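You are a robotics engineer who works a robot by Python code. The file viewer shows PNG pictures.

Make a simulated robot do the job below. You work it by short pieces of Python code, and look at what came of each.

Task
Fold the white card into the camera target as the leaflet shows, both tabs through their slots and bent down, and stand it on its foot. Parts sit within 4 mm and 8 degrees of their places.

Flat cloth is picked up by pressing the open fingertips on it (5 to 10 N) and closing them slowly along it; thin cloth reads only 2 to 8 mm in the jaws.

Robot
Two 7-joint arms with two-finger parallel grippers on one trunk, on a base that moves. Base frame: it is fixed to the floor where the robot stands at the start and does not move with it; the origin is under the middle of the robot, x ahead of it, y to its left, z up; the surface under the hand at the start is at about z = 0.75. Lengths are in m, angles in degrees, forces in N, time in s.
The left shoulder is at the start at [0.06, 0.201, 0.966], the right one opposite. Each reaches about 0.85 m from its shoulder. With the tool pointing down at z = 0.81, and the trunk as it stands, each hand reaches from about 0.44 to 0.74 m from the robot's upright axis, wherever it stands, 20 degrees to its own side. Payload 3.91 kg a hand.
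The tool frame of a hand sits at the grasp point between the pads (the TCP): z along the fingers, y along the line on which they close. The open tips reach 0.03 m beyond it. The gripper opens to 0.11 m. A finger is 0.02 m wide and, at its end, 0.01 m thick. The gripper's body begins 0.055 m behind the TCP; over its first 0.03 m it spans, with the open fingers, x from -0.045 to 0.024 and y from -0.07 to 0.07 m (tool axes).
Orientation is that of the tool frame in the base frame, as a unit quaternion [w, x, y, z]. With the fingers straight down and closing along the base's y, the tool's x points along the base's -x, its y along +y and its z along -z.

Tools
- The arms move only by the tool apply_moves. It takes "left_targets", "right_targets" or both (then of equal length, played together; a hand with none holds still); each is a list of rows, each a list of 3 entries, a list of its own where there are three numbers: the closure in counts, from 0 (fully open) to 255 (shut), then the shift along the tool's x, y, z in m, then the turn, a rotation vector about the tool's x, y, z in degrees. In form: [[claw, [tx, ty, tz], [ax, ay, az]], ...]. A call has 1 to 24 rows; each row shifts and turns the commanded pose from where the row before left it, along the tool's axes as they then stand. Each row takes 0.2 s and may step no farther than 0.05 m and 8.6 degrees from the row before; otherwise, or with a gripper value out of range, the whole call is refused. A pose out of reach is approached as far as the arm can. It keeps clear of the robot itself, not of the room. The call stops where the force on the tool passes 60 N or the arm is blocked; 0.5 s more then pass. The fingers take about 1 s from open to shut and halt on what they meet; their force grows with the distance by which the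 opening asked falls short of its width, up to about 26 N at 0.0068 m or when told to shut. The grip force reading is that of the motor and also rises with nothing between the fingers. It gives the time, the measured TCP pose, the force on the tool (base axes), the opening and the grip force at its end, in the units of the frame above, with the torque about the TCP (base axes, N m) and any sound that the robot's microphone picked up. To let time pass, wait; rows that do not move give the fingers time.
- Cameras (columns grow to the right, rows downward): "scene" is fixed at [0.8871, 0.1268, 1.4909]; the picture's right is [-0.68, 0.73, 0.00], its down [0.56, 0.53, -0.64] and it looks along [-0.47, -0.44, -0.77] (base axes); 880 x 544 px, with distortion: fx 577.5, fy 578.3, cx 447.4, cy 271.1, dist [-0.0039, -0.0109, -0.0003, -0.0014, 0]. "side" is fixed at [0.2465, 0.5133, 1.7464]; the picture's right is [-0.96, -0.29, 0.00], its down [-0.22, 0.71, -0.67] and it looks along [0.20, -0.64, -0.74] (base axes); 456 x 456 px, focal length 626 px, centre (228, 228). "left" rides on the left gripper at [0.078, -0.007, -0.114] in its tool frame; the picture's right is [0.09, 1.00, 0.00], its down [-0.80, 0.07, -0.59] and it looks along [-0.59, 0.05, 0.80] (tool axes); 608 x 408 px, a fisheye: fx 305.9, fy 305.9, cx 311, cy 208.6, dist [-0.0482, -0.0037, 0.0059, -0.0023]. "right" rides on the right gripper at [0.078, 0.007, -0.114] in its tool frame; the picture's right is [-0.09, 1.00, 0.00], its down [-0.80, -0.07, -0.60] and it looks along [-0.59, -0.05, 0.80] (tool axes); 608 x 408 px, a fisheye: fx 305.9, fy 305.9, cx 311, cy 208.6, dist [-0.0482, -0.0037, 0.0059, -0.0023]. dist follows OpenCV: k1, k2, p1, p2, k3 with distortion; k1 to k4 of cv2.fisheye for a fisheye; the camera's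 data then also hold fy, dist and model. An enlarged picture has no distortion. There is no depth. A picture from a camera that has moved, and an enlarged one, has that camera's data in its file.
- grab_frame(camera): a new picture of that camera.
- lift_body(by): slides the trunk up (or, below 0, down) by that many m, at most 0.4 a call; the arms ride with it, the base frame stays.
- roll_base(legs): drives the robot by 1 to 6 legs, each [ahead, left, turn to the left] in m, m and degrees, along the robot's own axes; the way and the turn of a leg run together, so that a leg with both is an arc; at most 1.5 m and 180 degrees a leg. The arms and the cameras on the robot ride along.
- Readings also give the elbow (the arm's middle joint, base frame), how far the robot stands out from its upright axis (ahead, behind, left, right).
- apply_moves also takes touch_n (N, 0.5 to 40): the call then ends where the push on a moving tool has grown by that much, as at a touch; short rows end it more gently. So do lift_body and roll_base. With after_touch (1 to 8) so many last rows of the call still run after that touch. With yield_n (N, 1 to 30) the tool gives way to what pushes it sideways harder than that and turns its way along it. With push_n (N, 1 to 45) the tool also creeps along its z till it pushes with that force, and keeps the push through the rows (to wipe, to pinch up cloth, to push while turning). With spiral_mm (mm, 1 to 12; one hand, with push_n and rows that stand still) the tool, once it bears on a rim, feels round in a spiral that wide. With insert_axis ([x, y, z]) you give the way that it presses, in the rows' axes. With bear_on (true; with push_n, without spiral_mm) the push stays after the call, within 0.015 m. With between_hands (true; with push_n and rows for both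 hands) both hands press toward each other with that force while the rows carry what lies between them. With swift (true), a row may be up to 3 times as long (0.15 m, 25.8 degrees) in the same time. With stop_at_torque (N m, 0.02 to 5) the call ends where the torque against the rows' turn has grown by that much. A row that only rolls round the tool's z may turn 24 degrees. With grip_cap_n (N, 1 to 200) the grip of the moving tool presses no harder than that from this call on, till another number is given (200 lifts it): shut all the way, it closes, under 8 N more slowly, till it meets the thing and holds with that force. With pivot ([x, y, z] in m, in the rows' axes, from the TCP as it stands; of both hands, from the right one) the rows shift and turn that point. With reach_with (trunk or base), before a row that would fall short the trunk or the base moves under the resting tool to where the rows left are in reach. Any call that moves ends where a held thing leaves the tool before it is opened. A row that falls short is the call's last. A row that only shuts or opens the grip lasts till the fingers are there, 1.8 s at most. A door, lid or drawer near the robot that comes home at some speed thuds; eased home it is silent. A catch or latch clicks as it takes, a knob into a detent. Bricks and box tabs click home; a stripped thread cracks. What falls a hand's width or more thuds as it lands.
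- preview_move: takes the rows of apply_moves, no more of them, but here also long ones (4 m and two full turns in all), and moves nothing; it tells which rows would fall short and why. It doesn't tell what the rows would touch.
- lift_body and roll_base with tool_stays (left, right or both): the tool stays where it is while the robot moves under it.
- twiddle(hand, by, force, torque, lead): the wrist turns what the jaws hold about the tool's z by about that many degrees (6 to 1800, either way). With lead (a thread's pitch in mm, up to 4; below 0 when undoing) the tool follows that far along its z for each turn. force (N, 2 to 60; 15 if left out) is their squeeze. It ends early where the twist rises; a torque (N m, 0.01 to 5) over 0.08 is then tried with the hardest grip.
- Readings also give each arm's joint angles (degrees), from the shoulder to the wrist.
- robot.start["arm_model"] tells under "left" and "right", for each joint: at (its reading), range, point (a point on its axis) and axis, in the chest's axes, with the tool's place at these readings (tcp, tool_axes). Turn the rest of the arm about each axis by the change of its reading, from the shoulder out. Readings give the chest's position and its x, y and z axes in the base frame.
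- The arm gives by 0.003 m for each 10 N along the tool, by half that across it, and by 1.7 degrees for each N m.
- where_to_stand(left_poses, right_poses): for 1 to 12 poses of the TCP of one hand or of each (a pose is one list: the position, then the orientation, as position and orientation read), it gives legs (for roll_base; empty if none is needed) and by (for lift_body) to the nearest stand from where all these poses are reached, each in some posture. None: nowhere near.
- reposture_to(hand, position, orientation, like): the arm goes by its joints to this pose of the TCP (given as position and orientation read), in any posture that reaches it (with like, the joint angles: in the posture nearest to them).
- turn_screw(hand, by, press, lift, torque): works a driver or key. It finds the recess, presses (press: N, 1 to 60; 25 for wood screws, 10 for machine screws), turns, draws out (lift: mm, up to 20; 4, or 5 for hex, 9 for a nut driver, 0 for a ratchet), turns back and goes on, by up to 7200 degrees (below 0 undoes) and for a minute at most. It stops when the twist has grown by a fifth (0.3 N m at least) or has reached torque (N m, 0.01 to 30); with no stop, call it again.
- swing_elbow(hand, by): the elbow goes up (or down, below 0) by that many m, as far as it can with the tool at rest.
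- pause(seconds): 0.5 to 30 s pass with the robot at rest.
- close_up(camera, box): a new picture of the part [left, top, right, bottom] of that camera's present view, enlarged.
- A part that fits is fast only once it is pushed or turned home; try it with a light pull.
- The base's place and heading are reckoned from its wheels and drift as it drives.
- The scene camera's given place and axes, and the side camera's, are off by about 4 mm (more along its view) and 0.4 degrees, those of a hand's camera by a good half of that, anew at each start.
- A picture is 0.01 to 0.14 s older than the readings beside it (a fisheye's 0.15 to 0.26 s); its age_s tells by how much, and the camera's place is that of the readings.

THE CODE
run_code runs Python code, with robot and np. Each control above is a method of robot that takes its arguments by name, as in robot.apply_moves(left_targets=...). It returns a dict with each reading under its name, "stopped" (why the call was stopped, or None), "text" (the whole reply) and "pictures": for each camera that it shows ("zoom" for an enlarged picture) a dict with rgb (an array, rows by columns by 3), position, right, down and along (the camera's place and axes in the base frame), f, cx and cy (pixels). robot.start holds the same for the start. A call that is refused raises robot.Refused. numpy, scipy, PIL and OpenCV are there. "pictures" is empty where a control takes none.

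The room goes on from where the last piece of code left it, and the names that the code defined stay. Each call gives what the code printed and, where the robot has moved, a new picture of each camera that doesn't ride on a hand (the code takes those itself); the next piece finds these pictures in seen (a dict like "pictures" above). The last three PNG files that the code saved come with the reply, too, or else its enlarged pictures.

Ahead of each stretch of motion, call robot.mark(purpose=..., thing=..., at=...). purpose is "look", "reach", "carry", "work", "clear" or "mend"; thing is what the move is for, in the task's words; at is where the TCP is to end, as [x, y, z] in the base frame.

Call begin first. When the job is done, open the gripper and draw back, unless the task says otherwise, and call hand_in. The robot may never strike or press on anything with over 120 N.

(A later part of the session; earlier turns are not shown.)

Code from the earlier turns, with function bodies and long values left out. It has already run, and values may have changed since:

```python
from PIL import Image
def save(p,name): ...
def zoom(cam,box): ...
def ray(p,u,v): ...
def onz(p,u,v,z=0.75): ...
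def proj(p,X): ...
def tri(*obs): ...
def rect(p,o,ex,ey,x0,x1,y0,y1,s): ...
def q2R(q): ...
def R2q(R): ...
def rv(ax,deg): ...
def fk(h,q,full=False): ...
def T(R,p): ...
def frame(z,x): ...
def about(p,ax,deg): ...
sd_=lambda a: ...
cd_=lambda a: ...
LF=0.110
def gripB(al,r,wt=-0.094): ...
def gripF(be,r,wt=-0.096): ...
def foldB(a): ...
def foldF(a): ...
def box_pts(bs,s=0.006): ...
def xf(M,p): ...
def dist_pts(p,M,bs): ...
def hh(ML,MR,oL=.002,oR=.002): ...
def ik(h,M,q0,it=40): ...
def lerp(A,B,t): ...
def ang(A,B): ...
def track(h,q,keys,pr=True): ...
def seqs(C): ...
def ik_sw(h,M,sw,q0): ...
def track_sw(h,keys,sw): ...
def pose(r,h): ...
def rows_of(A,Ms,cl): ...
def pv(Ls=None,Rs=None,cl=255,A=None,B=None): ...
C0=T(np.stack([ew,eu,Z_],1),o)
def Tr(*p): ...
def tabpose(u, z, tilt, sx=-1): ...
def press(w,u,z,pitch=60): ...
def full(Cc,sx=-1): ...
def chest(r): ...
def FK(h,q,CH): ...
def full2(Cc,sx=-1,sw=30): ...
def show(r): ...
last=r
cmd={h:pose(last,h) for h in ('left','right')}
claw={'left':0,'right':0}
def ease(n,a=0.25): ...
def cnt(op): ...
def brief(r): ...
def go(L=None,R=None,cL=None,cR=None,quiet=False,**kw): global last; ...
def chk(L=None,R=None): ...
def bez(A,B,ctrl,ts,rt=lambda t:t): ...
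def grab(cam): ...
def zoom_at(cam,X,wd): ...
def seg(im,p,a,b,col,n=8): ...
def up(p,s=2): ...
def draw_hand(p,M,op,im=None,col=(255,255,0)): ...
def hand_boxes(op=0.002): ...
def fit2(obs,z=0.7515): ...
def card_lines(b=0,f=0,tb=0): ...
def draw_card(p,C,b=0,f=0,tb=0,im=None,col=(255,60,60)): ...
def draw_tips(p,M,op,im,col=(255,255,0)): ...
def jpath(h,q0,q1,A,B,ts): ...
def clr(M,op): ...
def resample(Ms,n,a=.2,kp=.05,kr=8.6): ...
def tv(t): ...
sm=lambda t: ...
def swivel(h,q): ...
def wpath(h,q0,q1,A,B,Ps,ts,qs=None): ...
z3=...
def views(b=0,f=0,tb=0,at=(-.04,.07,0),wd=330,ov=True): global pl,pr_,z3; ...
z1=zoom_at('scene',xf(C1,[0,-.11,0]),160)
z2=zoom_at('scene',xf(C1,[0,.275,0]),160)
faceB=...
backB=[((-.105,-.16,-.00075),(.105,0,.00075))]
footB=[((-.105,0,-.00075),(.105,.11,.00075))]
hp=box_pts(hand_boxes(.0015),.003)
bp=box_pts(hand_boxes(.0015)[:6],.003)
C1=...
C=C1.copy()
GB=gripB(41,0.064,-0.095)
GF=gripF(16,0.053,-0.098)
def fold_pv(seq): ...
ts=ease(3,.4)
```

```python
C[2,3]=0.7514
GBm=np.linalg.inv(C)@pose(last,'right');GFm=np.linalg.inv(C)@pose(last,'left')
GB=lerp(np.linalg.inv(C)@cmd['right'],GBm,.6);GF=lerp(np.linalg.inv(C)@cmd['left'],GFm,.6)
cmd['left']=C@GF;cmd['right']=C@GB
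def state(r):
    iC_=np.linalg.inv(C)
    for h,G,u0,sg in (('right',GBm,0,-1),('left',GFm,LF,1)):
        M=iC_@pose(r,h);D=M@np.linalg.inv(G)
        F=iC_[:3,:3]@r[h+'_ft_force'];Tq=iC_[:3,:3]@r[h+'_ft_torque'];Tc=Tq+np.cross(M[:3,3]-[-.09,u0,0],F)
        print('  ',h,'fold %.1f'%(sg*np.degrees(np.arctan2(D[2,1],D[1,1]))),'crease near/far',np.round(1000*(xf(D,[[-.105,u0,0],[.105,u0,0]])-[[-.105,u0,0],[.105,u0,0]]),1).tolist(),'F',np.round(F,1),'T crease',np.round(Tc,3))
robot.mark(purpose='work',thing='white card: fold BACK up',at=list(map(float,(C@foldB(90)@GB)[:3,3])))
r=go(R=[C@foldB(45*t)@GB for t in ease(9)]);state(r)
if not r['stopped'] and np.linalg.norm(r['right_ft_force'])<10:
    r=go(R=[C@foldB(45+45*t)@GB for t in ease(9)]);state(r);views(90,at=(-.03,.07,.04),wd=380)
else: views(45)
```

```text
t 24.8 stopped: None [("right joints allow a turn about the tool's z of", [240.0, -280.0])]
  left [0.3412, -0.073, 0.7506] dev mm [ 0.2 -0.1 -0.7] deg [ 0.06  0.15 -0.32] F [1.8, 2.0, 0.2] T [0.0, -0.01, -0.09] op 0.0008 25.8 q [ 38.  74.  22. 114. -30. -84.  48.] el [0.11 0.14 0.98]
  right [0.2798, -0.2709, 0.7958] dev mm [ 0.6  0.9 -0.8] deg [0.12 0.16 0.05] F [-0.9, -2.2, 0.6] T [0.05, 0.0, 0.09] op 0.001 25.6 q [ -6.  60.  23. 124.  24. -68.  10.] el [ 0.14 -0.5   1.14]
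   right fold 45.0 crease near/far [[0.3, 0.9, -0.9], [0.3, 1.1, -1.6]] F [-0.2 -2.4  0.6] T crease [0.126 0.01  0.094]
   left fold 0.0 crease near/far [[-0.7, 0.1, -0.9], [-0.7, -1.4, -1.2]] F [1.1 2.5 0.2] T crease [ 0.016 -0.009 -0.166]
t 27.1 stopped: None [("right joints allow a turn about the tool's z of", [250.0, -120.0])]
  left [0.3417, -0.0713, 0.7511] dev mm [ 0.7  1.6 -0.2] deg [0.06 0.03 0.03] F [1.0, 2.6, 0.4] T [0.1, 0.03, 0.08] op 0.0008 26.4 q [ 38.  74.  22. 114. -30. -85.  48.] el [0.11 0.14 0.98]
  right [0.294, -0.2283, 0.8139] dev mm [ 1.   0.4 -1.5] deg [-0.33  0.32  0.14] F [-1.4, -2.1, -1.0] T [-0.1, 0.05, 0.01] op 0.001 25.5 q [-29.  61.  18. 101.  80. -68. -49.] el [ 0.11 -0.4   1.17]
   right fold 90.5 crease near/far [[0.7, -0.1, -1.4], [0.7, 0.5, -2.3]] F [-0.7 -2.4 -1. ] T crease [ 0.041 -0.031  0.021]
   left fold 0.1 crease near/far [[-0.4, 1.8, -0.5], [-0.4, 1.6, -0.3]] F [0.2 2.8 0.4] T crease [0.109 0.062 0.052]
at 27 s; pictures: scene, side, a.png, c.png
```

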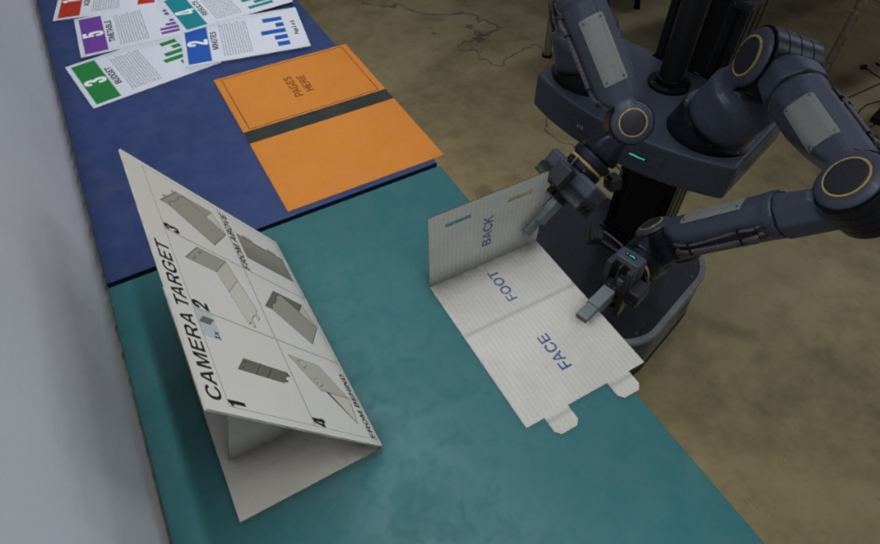

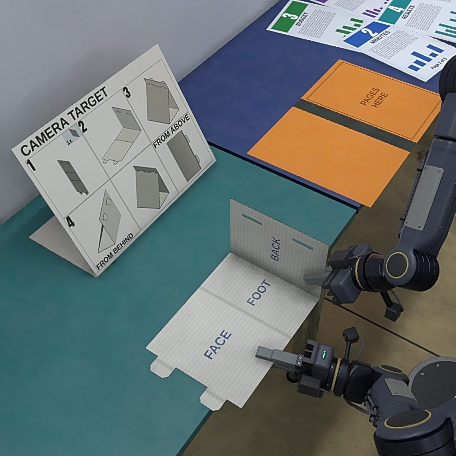

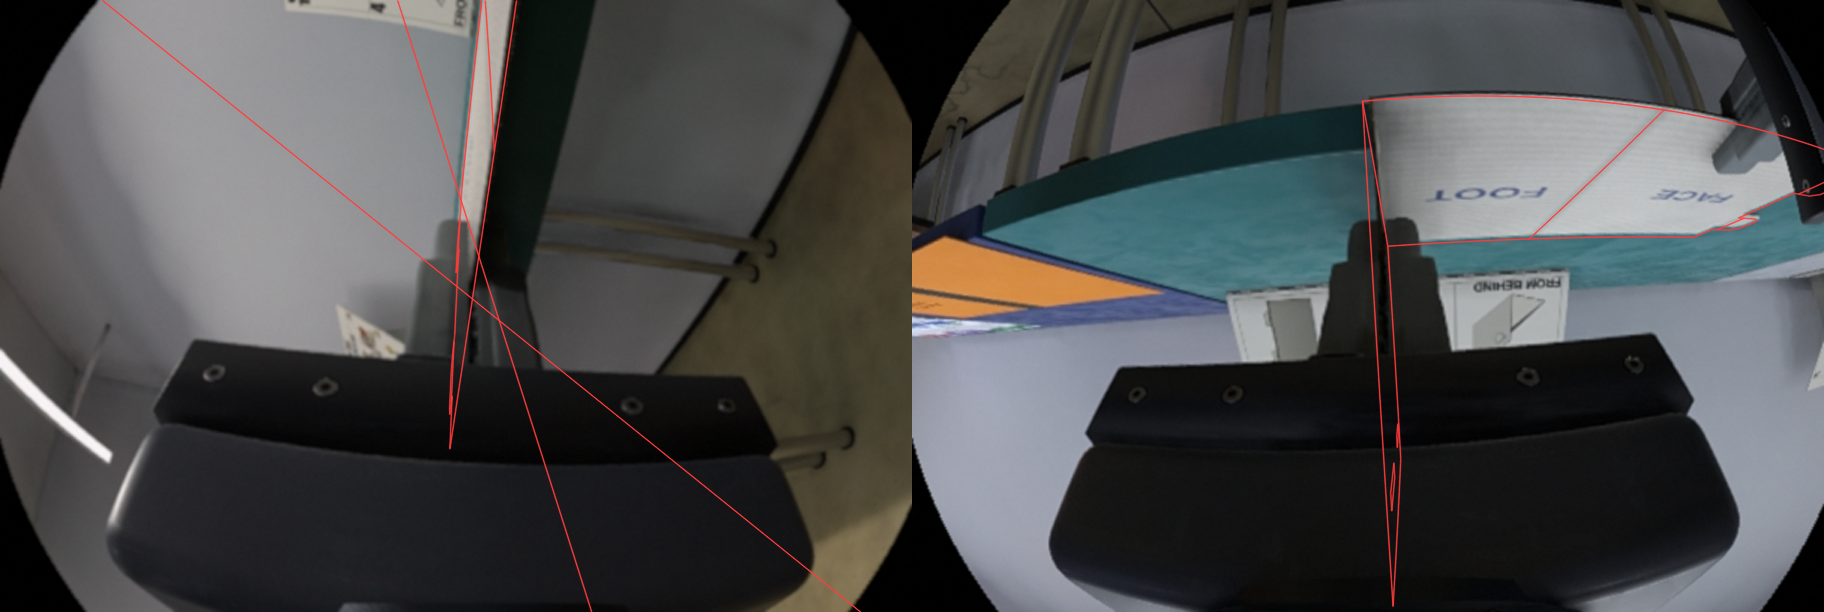

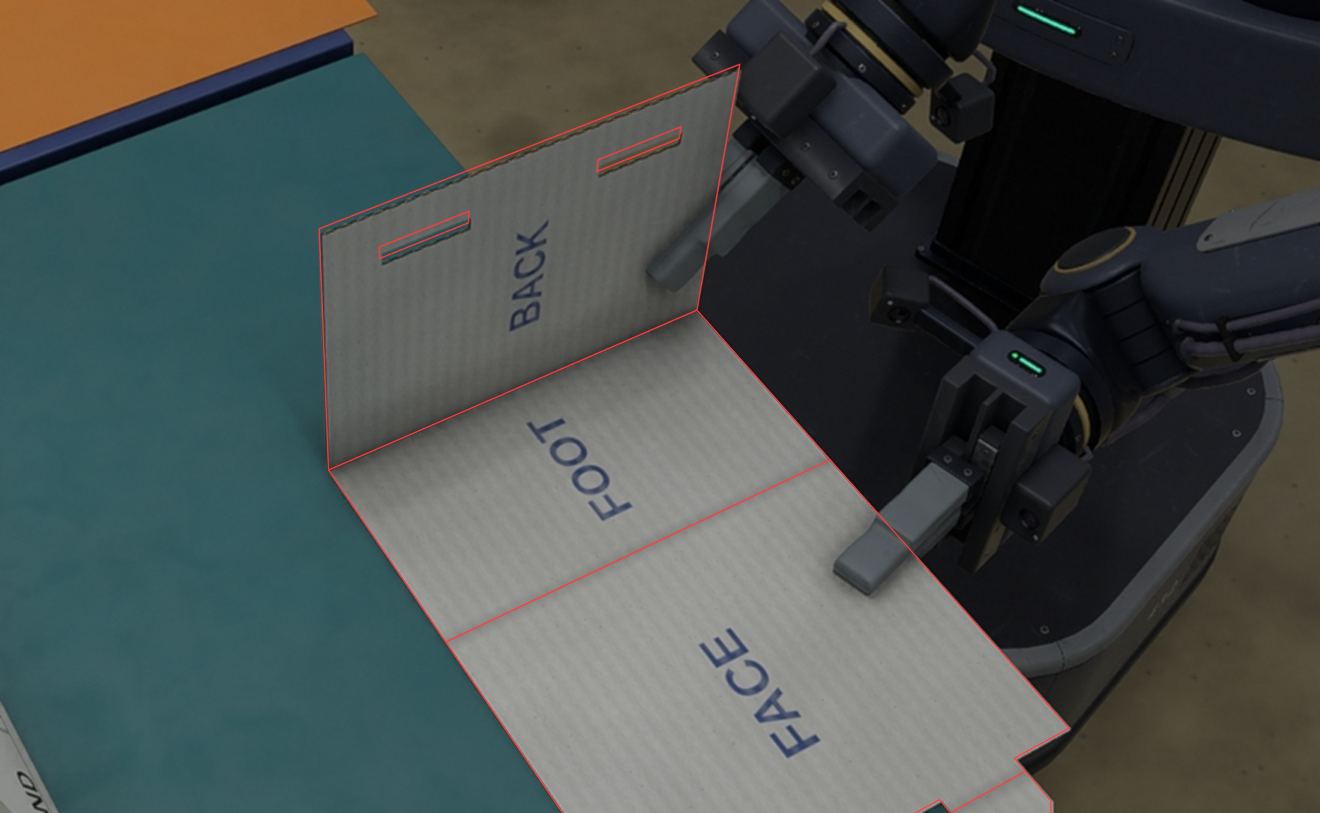

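```python
def meanread(n=3,s=1.0,pr=False):
    global last
    rs=[robot.pause(seconds=s) for _ in range(n)];m=dict(rs[-1])
    for k in ('left_ft_force','left_ft_torque','right_ft_force','right_ft_torque'):
        if pr:print(k,[x[k] for x in rs])
        m[k]=np.mean([x[k] for x in rs],0)
    last=rs[-1];state(m);return m
m=meanread(4,1.0,True);print([k for k in m if k not in robot.start])
```

```text
left_ft_force [[1.2, 2.8, 0.3], [1.0, 2.5, 0.9], [0.7, 2.4, 0.6], [1.6, 2.5, -0.5]]
left_ft_torque [[0.06, 0.05, 0.0], [0.02, -0.01, 0.03], [0.01, 0.0, 0.06], [0.05, 0.03, 0.04]]
right_ft_force [[0.1, -2.2, 0.7], [-1.2, -2.2, 0.5], [-1.1, -3.1, 1.3], [-1.1, -2.0, 0.1]]
right_ft_torque [[-0.11, 0.0, 0.01], [-0.11, 0.07, 0.04], [-0.06, 0.04, 0.02], [-0.12, 0.02, 0.03]]
   right fold 90.5 crease near/far [[0.6, 0.1, -1.3], [0.6, 0.7, -2.2]] F [-0.1 -2.5  0.6] T crease [ 0.053 -0.     0.037]
   left fold -0.0 crease near/far [[-0.0, 0.4, -0.7], [-0.0, 0.4, -0.7]] F [0.3 2.8 0.3] T crease [ 0.047  0.029 -0.002]
['left_mean force', 'right_mean force']
at 31 s; pictures: scene, side
```

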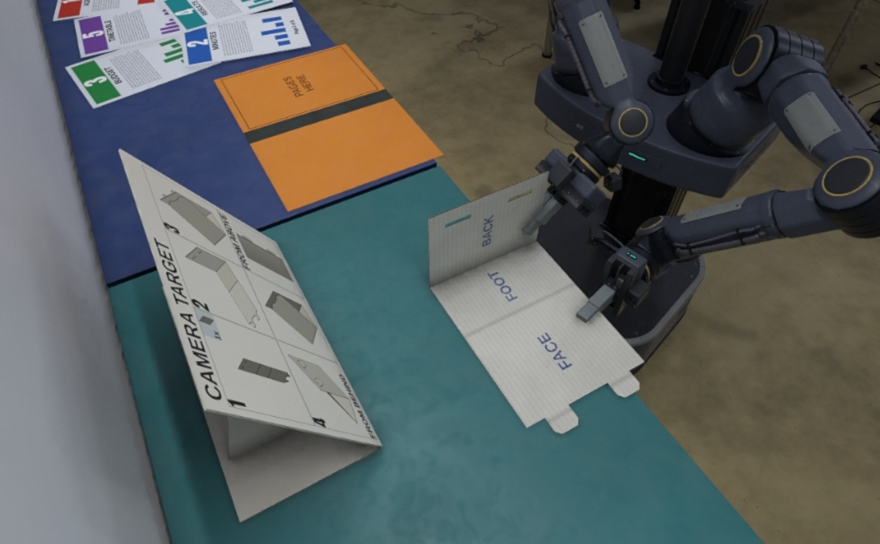

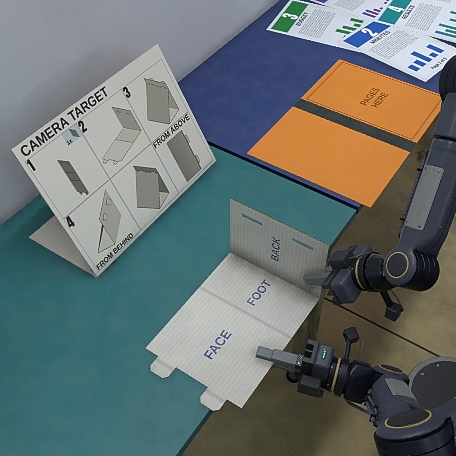

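```python
def LR(seq,dzL=0,dzR=0): return [C@Tr(0,0,dzL)@foldF(f)@GF for b,f in seq],[C@Tr(0,0,dzR)@foldB(b)@GB for b,f in seq]
s1_=[(90+25*t,0) for t in ease(6,.35)]
bb=list(115-44.5*ease(11,.3))+[70.5]*4; ff=list(75*ease(15,.2))
s2_=list(zip(bb,ff))
print([round(1000*hh(foldF(f)@GF,foldB(b)@GB)) for b,f in s1_+s2_])
Lp,Rp=LR(s1_+s2_,.0003,.0007);chk(Lp,Rp)
if pv(Lp,Rp,255,cmd['left'],cmd['right']).startswith('every'):
    robot.mark(purpose='work',thing='white card: crease BACK, fold FACE up',at=list(map(float,(C@foldF(135)@GF)[:3,3])))
    r=go(Lp,Rp);state(r)
    if not r['stopped'] and np.linalg.norm(r['left_ft_force'])<8:
        r=go(*LR([(70.5,75+60*t) for t in ease(12,.25)],.0003,.0007));state(r);views(70.5,135,at=(-.02,.02,.08),wd=280)
    else: views(70.5,75)
```

```text
[44, 39, 32, 24, 18, 16, 17, 20, 25, 30, 36, 43, 51, 60, 66, 68, 67, 62, 57, 54, 53]
left 21 max step 0.0055 5.95
right 21 max step 0.0065 5.81
every row is in reach
t 35.5 stopped: None [("left joints allow a turn about the tool's z of", [180.0, -230.0]), ("right joints allow a turn about the tool's z of", [260.0, -320.0])]
  left [0.3302, -0.1098, 0.8031] dev mm [1.1 0.4 0.3] deg [-0.12  0.17  0.03] F [1.9, 1.4, 0.8] T [0.01, 0.02, 0.02] op 0.0008 26.0 q [  17.   71.    1.  114.  -35. -103.   -8.] el [0.16 0.05 1.04]
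  right [0.2873, -0.2485, 0.8108] dev mm [ 0.8  0.5 -1.6] deg [0.01 0.08 0.11] F [-1.6, -2.1, -0.7] T [-0.13, -0.05, 0.04] op 0.0008 25.6 q [-23.  56.  18. 113.  59. -60. -21.] el [ 0.11 -0.44  1.18]
   right fold 70.6 crease near/far [[0.6, 0.5, -1.0], [0.6, 1.0, -1.3]] F [-0.9 -2.5 -0.7] T crease [ 0.054 -0.143  0.033]
   left fold 74.9 crease near/far [[0.3, 0.8, 0.6], [0.3, 0.5, -0.0]] F [1.4 1.9 0.8] T crease [-0.084  0.098 -0.012]
t 38.3 stopped: None [("left joints allow a turn about the tool's z of", [140.0, -290.0]), ("right joints allow a turn about the tool's z of", [260.0, -320.0])]
  left [0.3142, -0.1584, 0.7895] dev mm [0.8 0.5 0.3] deg [0.   0.29 0.09] F [1.4, 0.4, -0.3] T [0.0, 0.11, 0.22] op 0.0008 26.0 q [   5.   72.  -12.  114.  -40. -102.  -58.] el [ 0.17 -0.01  1.06]
  right [0.287, -0.2482, 0.8109] dev mm [ 0.5  0.8 -1.5] deg [ 0.19 -0.07  0.2 ] F [-2.2, 1.0, -0.2] T [-0.04, -0.01, 0.03] op 0.0009 25.7 q [-23.  56.  18. 114.  59. -60. -21.] el [ 0.11 -0.44  1.18]
   right fold 70.4 crease near/far [[0.3, 0.9, -0.8], [0.3, 1.7, -0.8]] F [-2.4  0.3 -0.2] T crease [-0.048 -0.166 -0.021]
   left fold 134.9 crease near/far [[-0.2, 0.8, 0.8], [-0.2, 1.1, -0.7]] F [ 1.2  0.8 -0.3] T crease [-0.053  0.149  0.259]
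at 38 s; pictures: scene, side, a.png, c.png
```

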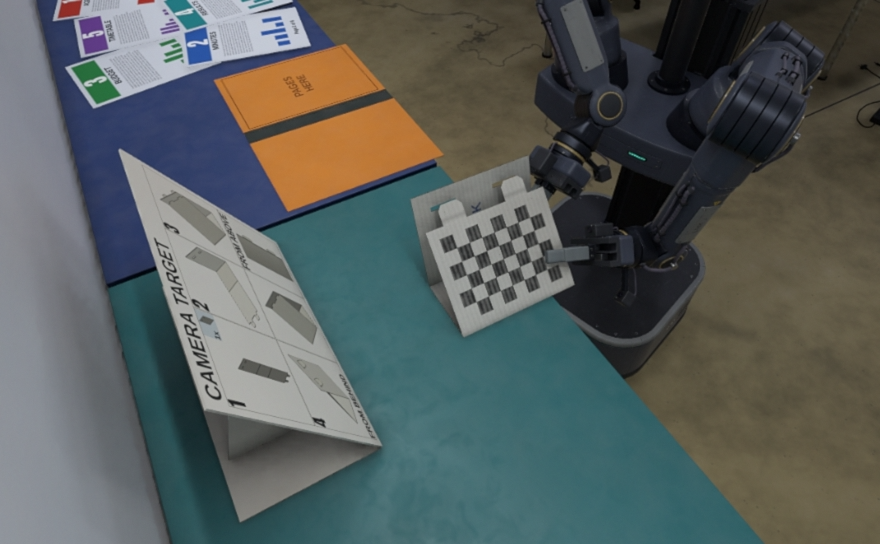

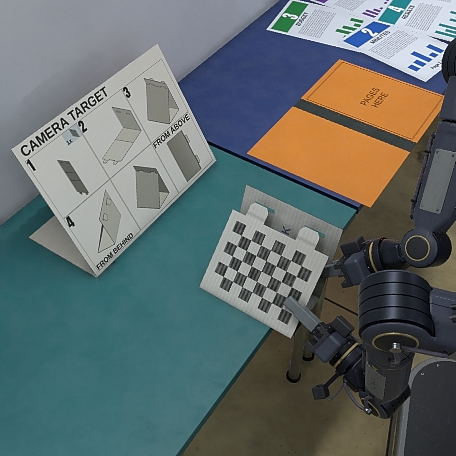

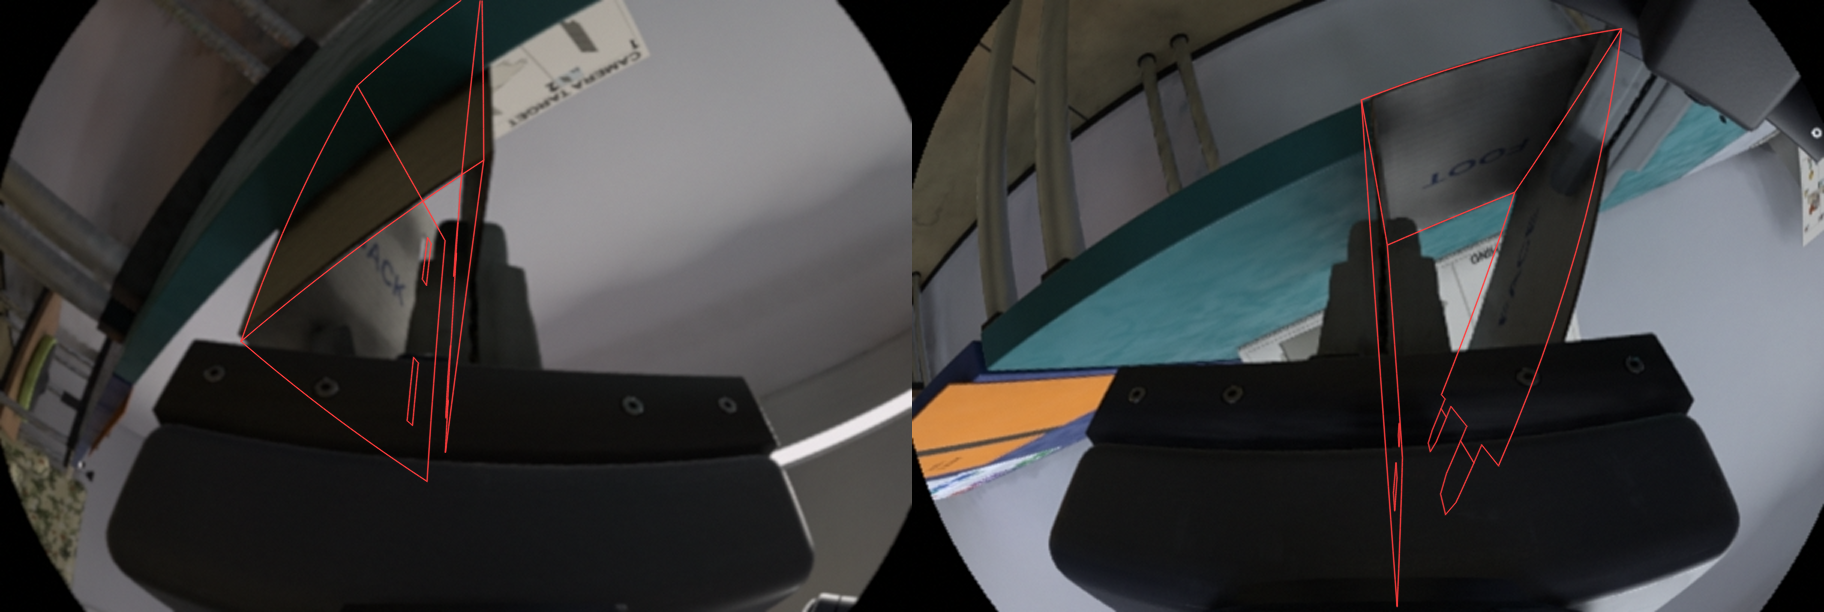

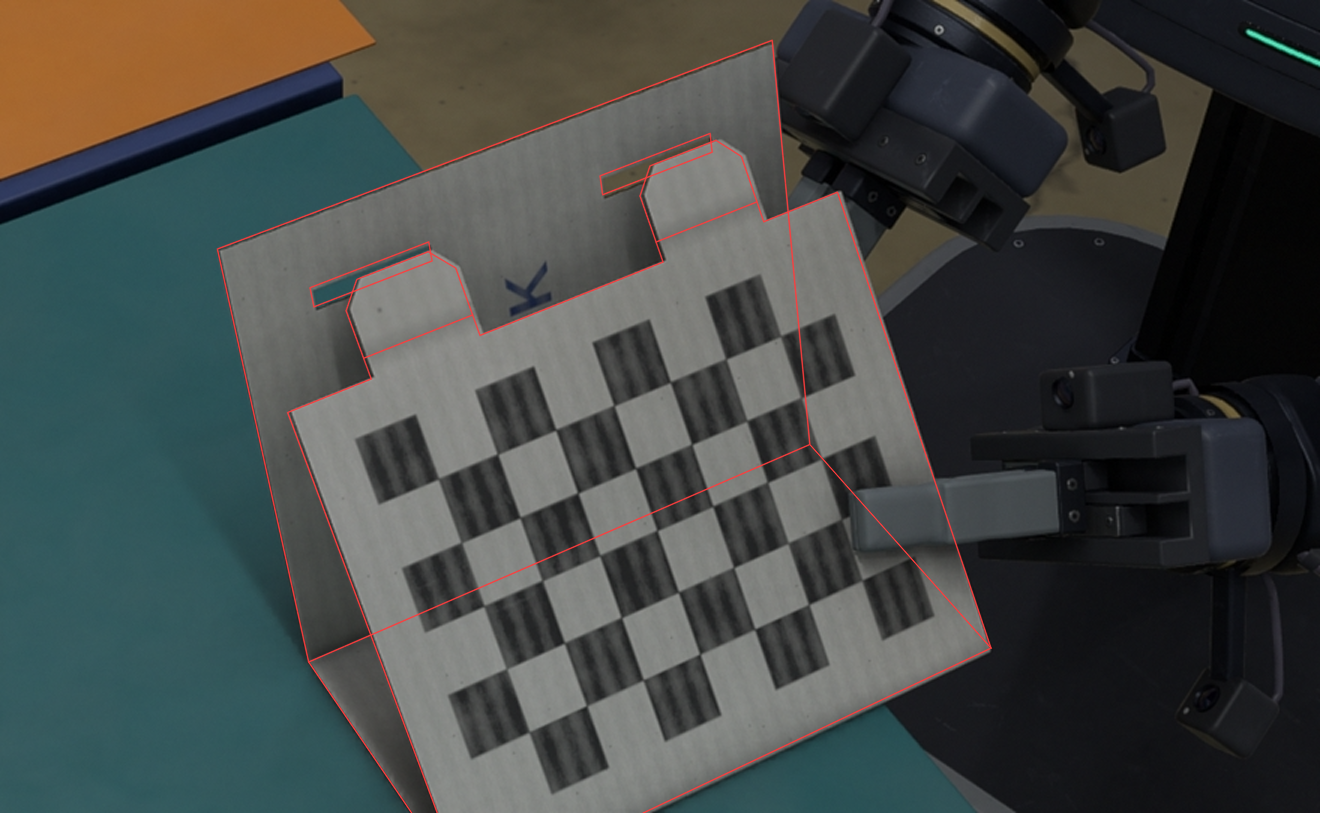

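```python
def f_of_b(b,t=0.0012,r0=0.1285):
    e=xf(foldB(b),[0,-r0,t/2]);d=np.hypot(LF-e[1],e[2])
    return 180-np.degrees(np.arctan2(e[2],LF-e[1])+t/2/d),d
print([(b,np.round(f_of_b(b),4)) for b in (70.5,72,75,80,85,90,91,92)])
robot.mark(purpose='work',thing='white card: tabs into the slots',at=list(map(float,(C@foldF(141.4)@GF)[:3,3])))
r=go(*LR([(70.5,135+6.4*t) for t in ease(4,.4)],.0003,.0007));state(r)
views(70.5,141.3,at=(0,-.03,.115),wd=147,ov=False)
zs_=up(zoom_at('side',xf(C,[0,-.03,.115]),110),2);save(zs_,'b.png')
Image.fromarray(draw_card(z3,C,70.5,141.3)).save('a.png')
```

```text
[(70.5, array([141.2862,   0.1947])), (72, array([140.4464,   0.1929])), (75, array([138.7616,   0.1892])), (80, array([135.9362,   0.1827])), (85, array([133.0859,   0.1759])), (90, array([130.2061,   0.1688])), (91, array([129.6262,   0.1673])), (92, array([129.0448,   0.1658]))]
t 39.5 stopped: None [("left joints allow a turn about the tool's z of", [130.0, -300.0]), ("right joints allow a turn about the tool's z of", [260.0, -320.0])]
  left [0.3128, -0.1615, 0.7867] dev mm [0.6 1.2 1.9] deg [-0.13  0.25 -0.  ] F [1.9, -1.2, -1.0] T [-0.02, 0.18, 0.21] op 0.0008 25.9 q [   4.   72.  -14.  114.  -40. -102.  -63.] el [ 0.17 -0.02  1.06]
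  right [0.2872, -0.2487, 0.8118] dev mm [ 0.7  0.3 -0.6] deg [ 0.22 -0.21  0.07] F [-2.5, 2.8, -0.3] T [0.04, -0.08, -0.03] op 0.0009 26.3 q [-23.  56.  18. 114.  59. -60. -21.] el [ 0.11 -0.44  1.18]
   right fold 70.3 crease near/far [[0.8, 0.6, 0.1], [0.8, 0.9, 0.5]] F [-3.2  1.9 -0.3] T crease [-0.046 -0.261 -0.107]
   left fold 141.2 crease near/far [[-0.5, 1.3, 2.3], [-0.5, 1.3, 1.1]] F [ 2.2 -0.6 -1. ] T crease [-0.014  0.235  0.301]
at 39 s; pictures: scene, side, c.png, b.png, a.png
```

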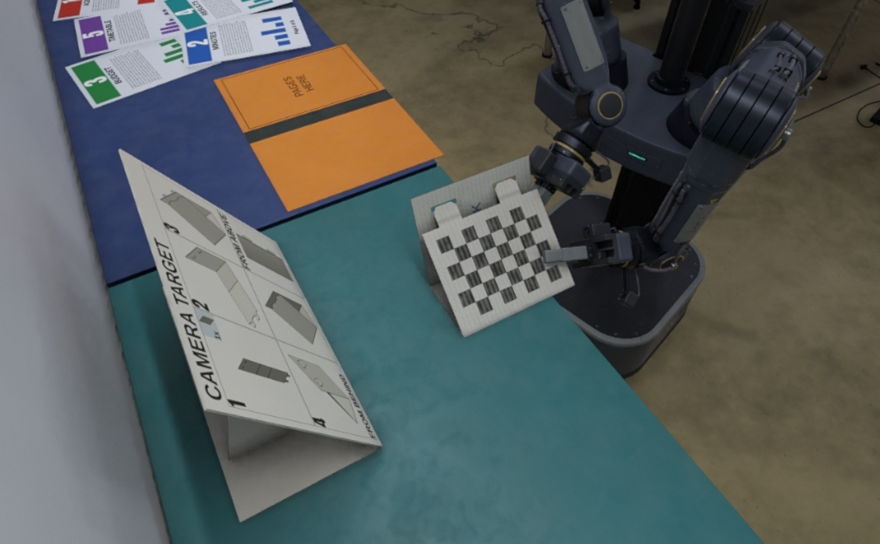

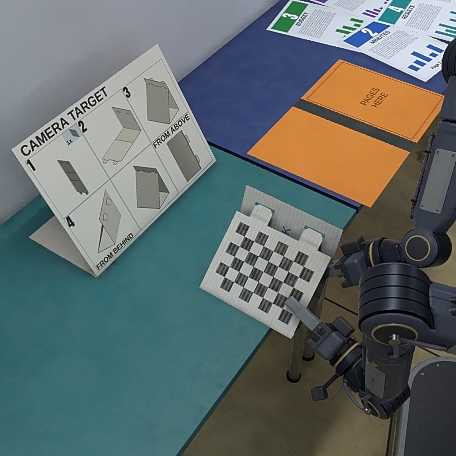

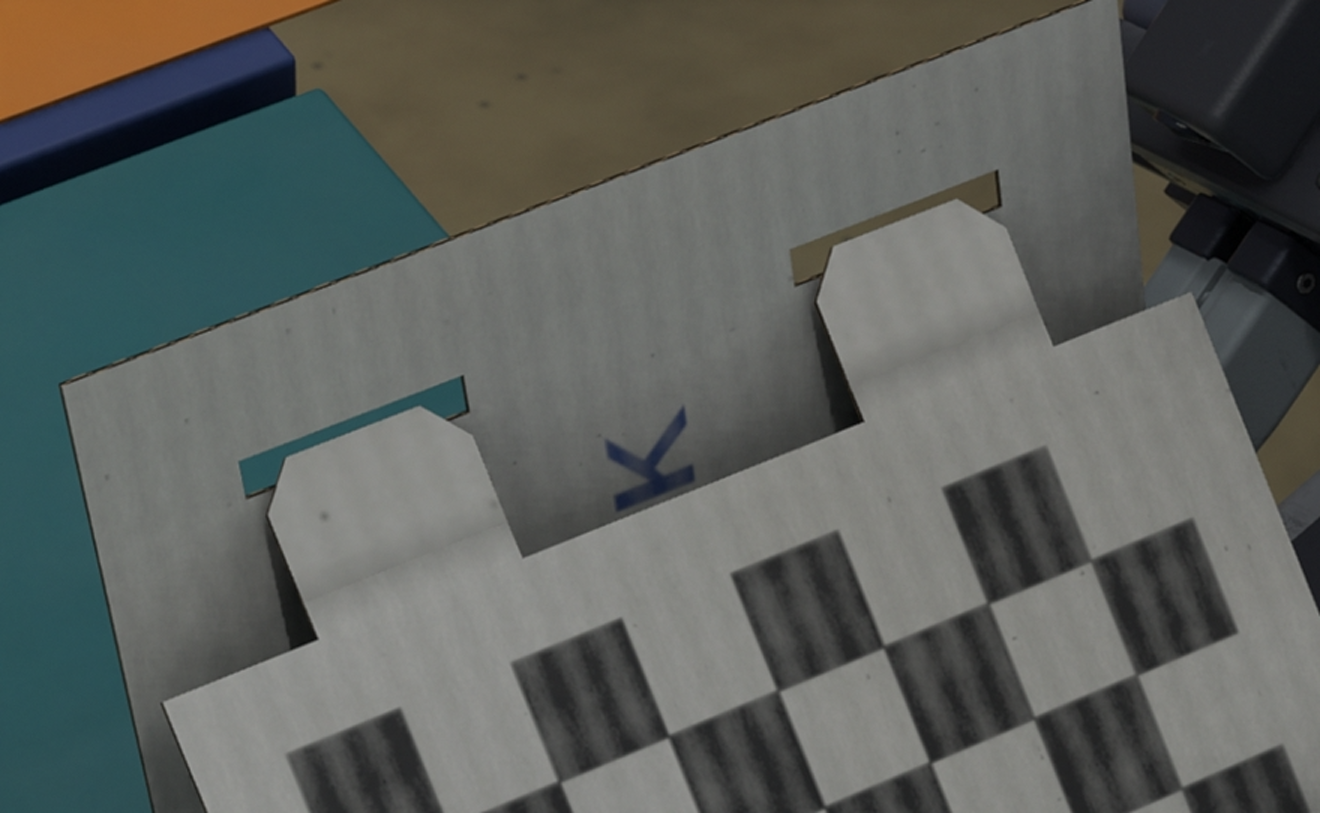

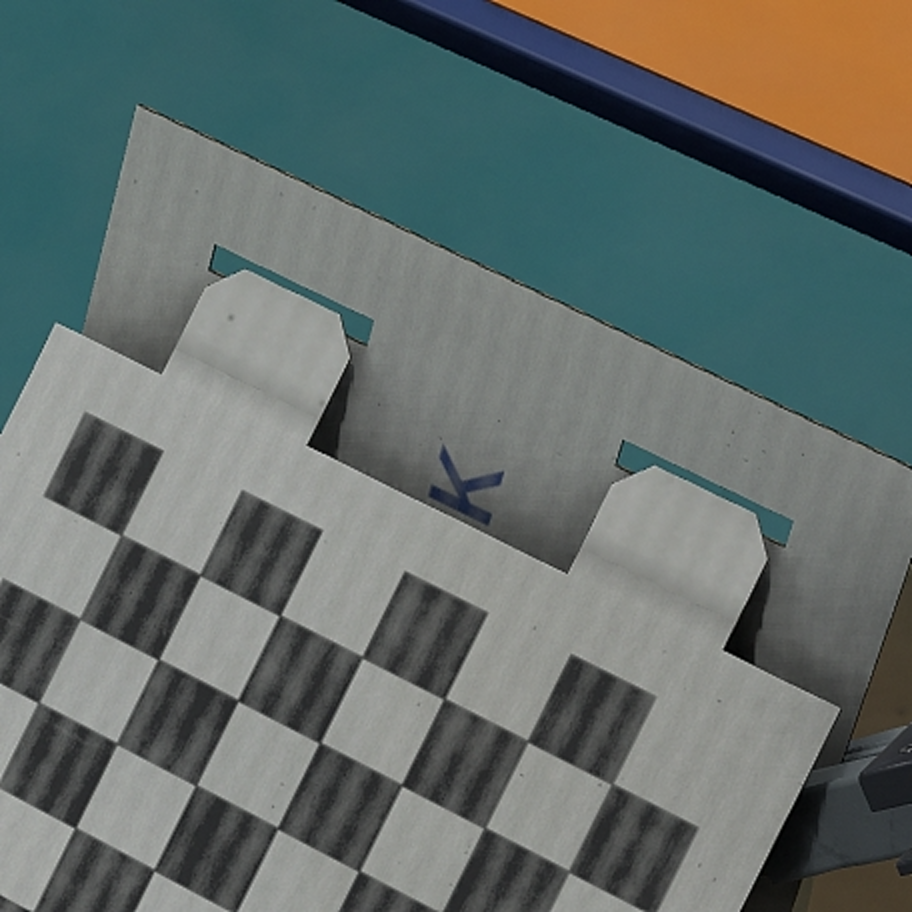

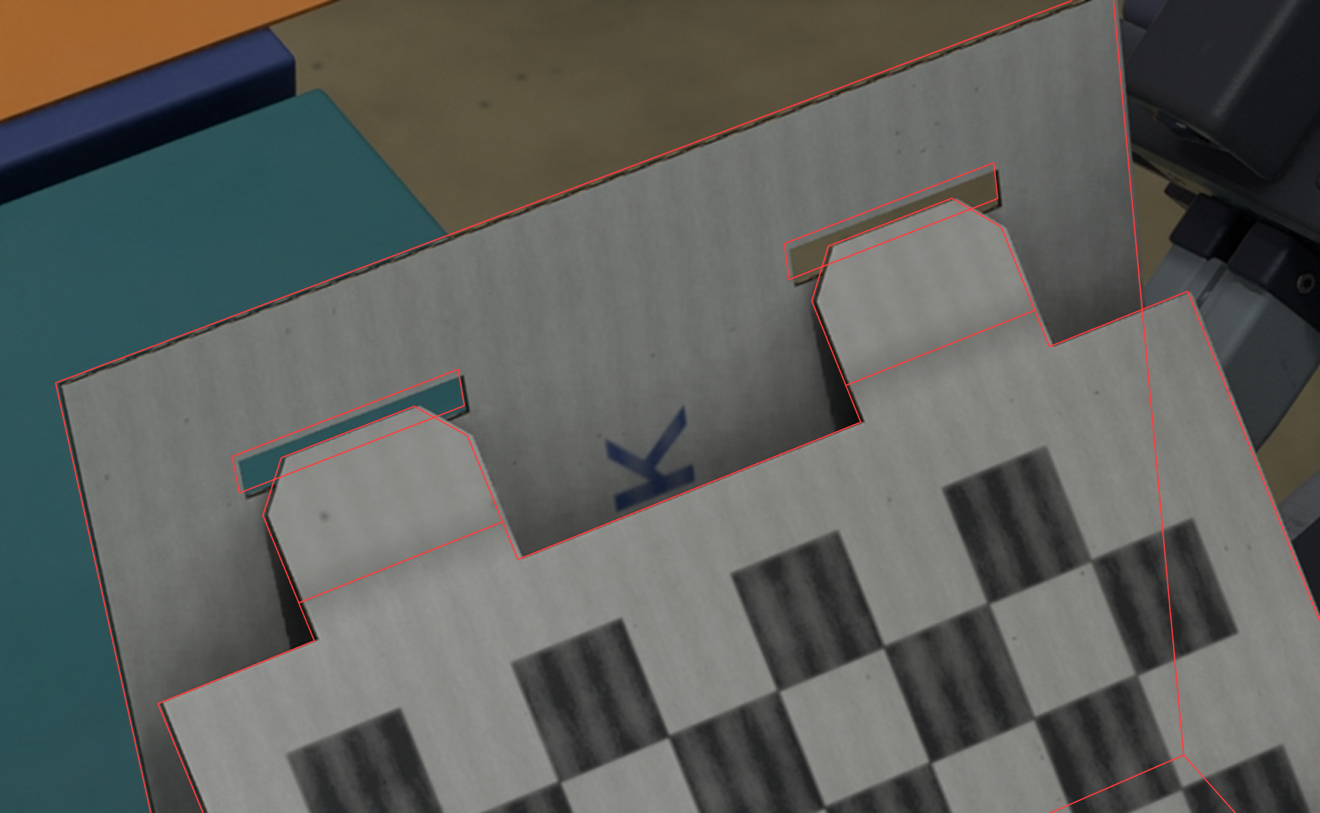

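```python
seq=[(70.5,141.95),(70.8,141.85)]+[(b,f_of_b(b)[0]+0.7) for b in (71.6,72.8,74.2,75.6,76.5)]
robot.mark(purpose='work',thing='white card: tabs through the slots',at=list(map(float,(C@foldB(90)@GB)[:3,3])))
r=go(*LR(seq,.0003,.0007));state(r)
b=76.5;f=f_of_b(b)[0]
views(b,f,at=(0,-.03,.115),wd=147,ov=False)
zs_=up(zoom_at('side',xf(C,[0,-.03,.115]),110),2);save(zs_,'b.png')
```

```text
t 41.2 stopped: None [("left joints allow a turn about the tool's z of", [140.0, -290.0]), ("right joints allow a turn about the tool's z of", [260.0, -150.0])]
  left [0.3127, -0.162, 0.7876] dev mm [ 0.  -0.9  0.9] deg [-0.19  0.18  0.21] F [0.4, -0.1, 1.2] T [-0.05, 0.04, 0.09] op 0.0009 25.8 q [   4.   72.  -13.  114.  -40. -102.  -61.] el [ 0.18 -0.01  1.05]
  right [0.2897, -0.2429, 0.8156] dev mm [1.2 0.  1.3] deg [ 0.2  -0.09  0.18] F [-1.0, 0.0, -0.2] T [0.04, 0.05, 0.0] op 0.0009 25.8 q [-26.  56.  17. 110.  67. -61. -30.] el [ 0.11 -0.42  1.18]
   right fold 76.4 crease near/far [[1.3, 0.4, 2.0], [1.3, 1.1, 2.0]] F [-1.  -0.3 -0.2] T crease [ 0.045 -0.002 -0.013]
   left fold 138.4 crease near/far [[-0.5, -0.9, 1.2], [-0.5, -0.2, 0.3]] F [0.4 0.  1.2] T crease [-0.109  0.046  0.106]
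at 41 s; pictures: scene, side, a.png, c.png, b.png
```

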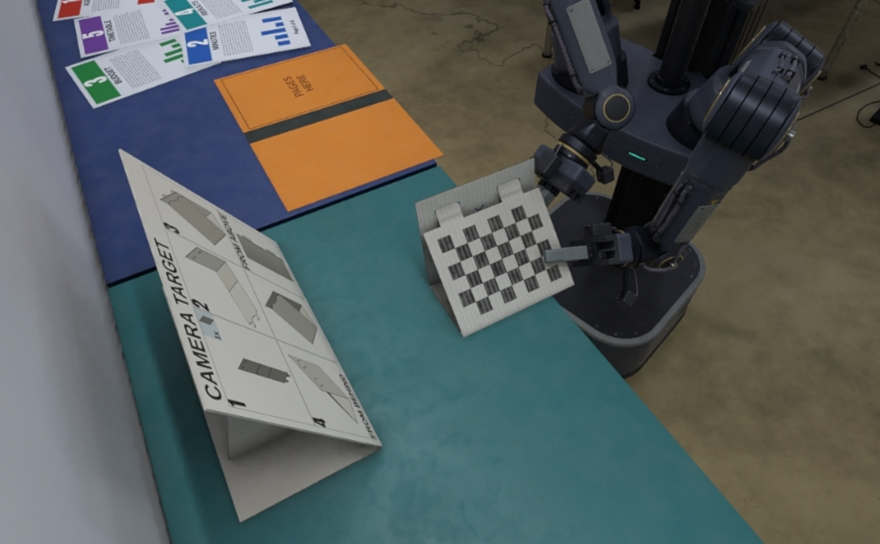

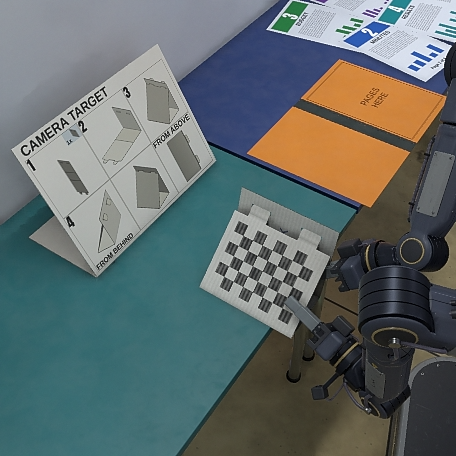

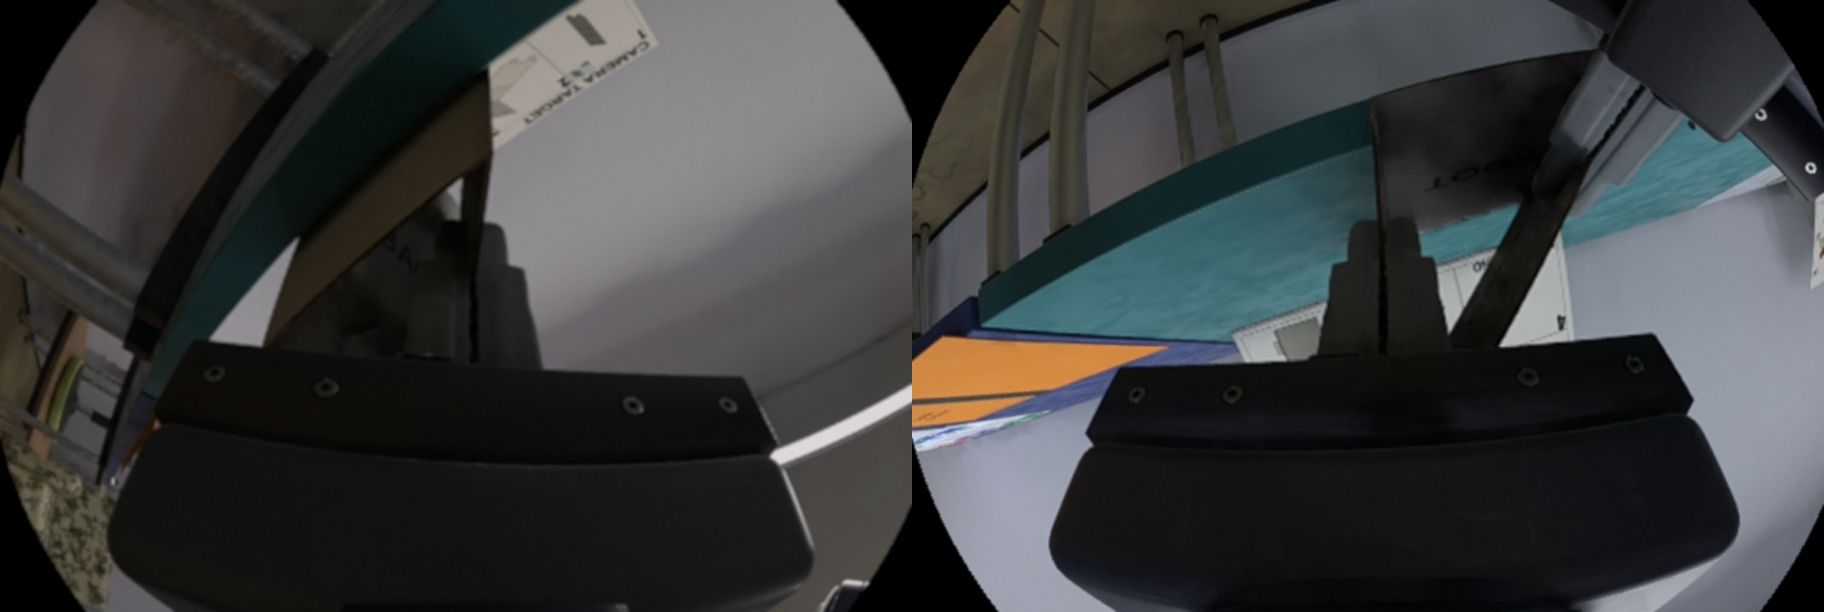

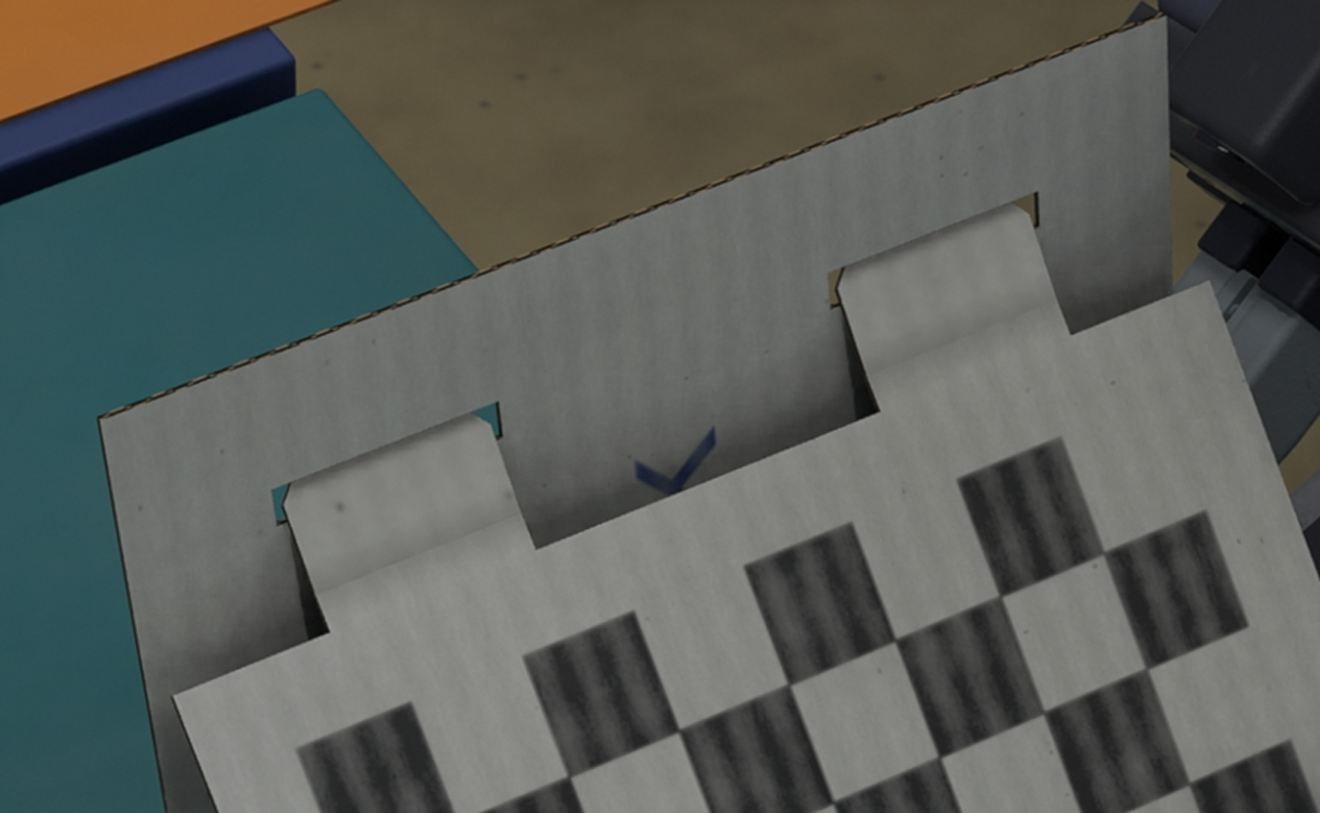

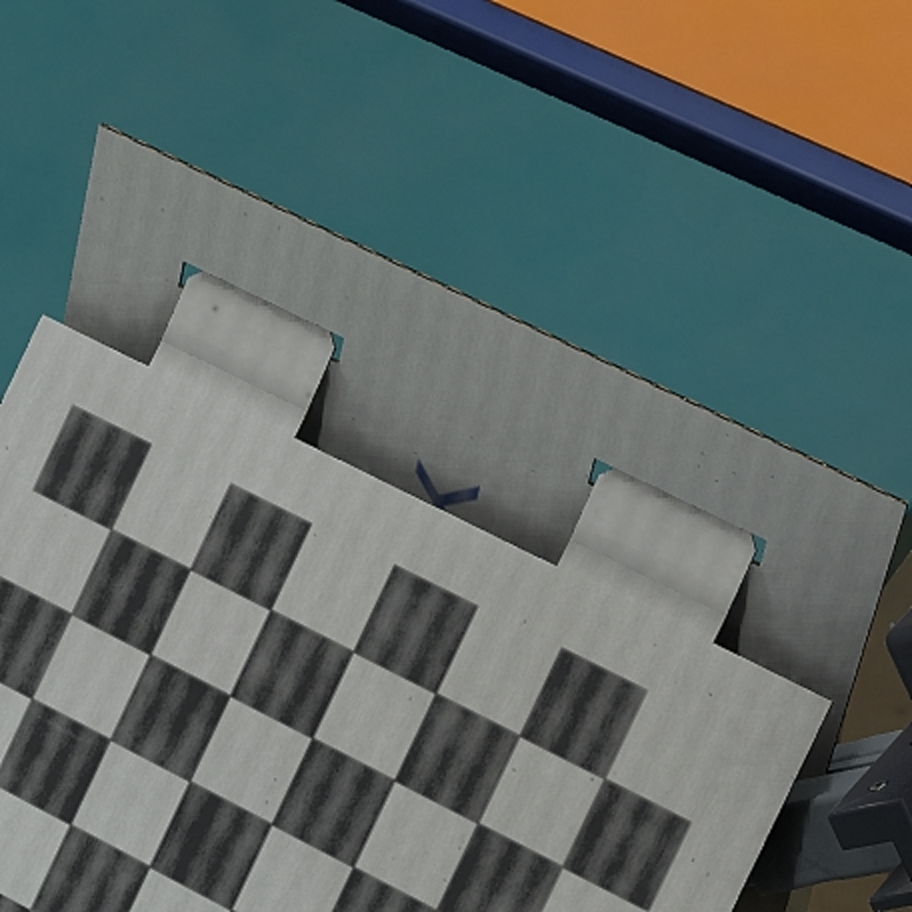

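```python
ts=ease(8,.3)
seq=[(76.5+14.3*t,f_of_b(76.5+14.3*t)[0]+0.7*(1-t)**2) for t in ts]
Lp=[C@Tr(0,0,.0003*(1-t))@foldF(f)@GF for (b,f),t in zip(seq,ts)];Rp=[C@Tr(0,0,.0007-.0012*t)@foldB(b)@GB for (b,f),t in zip(seq,ts)]
r=go(Lp,Rp);state(r)
b=90.8;f=f_of_b(b)[0]
views(b,f,at=(0,0,.125),wd=147,ov=False)
zs_=up(zoom_at('side',xf(C,[0,0,.125]),110),2);save(zs_,'b.png')
```

```text
t 43.4 stopped: None [("left joints allow a turn about the tool's z of", [80.0, -280.0]), ("right joints allow a turn about the tool's z of", [250.0, -120.0]), ('heard', 'click, click')]
  left [0.3145, -0.1536, 0.7927] dev mm [0.  1.9 0.6] deg [-0.07  0.25 -0.28] F [2.6, 1.1, -0.7] T [0.01, -0.1, -0.01] op 0.0007 25.7 q [   7.   71.  -10.  113.  -41. -102.  -54.] el [0.17 0.   1.05]
  right [0.2938, -0.2271, 0.8165] dev mm [0.5 0.7 1.6] deg [ 0.37 -0.28  0.15] F [-2.6, -2.9, 4.4] T [0.35, -0.13, 0.13] op 0.0009 25.6 q [-30.  60.  18. 100.  80. -67. -49.] el [ 0.11 -0.4   1.17]
   right fold 90.4 crease near/far [[0.6, 1.1, 1.1], [0.6, 1.7, 1.6]] F [-1.6 -3.6  4.4] T crease [ 0.612 -0.098  0.151]
   left fold 129.6 crease near/far [[-1.1, 1.9, 0.7], [-1.1, 0.8, -0.6]] F [ 2.1  1.8 -0.7] T crease [-0.014 -0.009  0.044]
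at 43 s; pictures: scene, side, a.png, c.png, b.png
```

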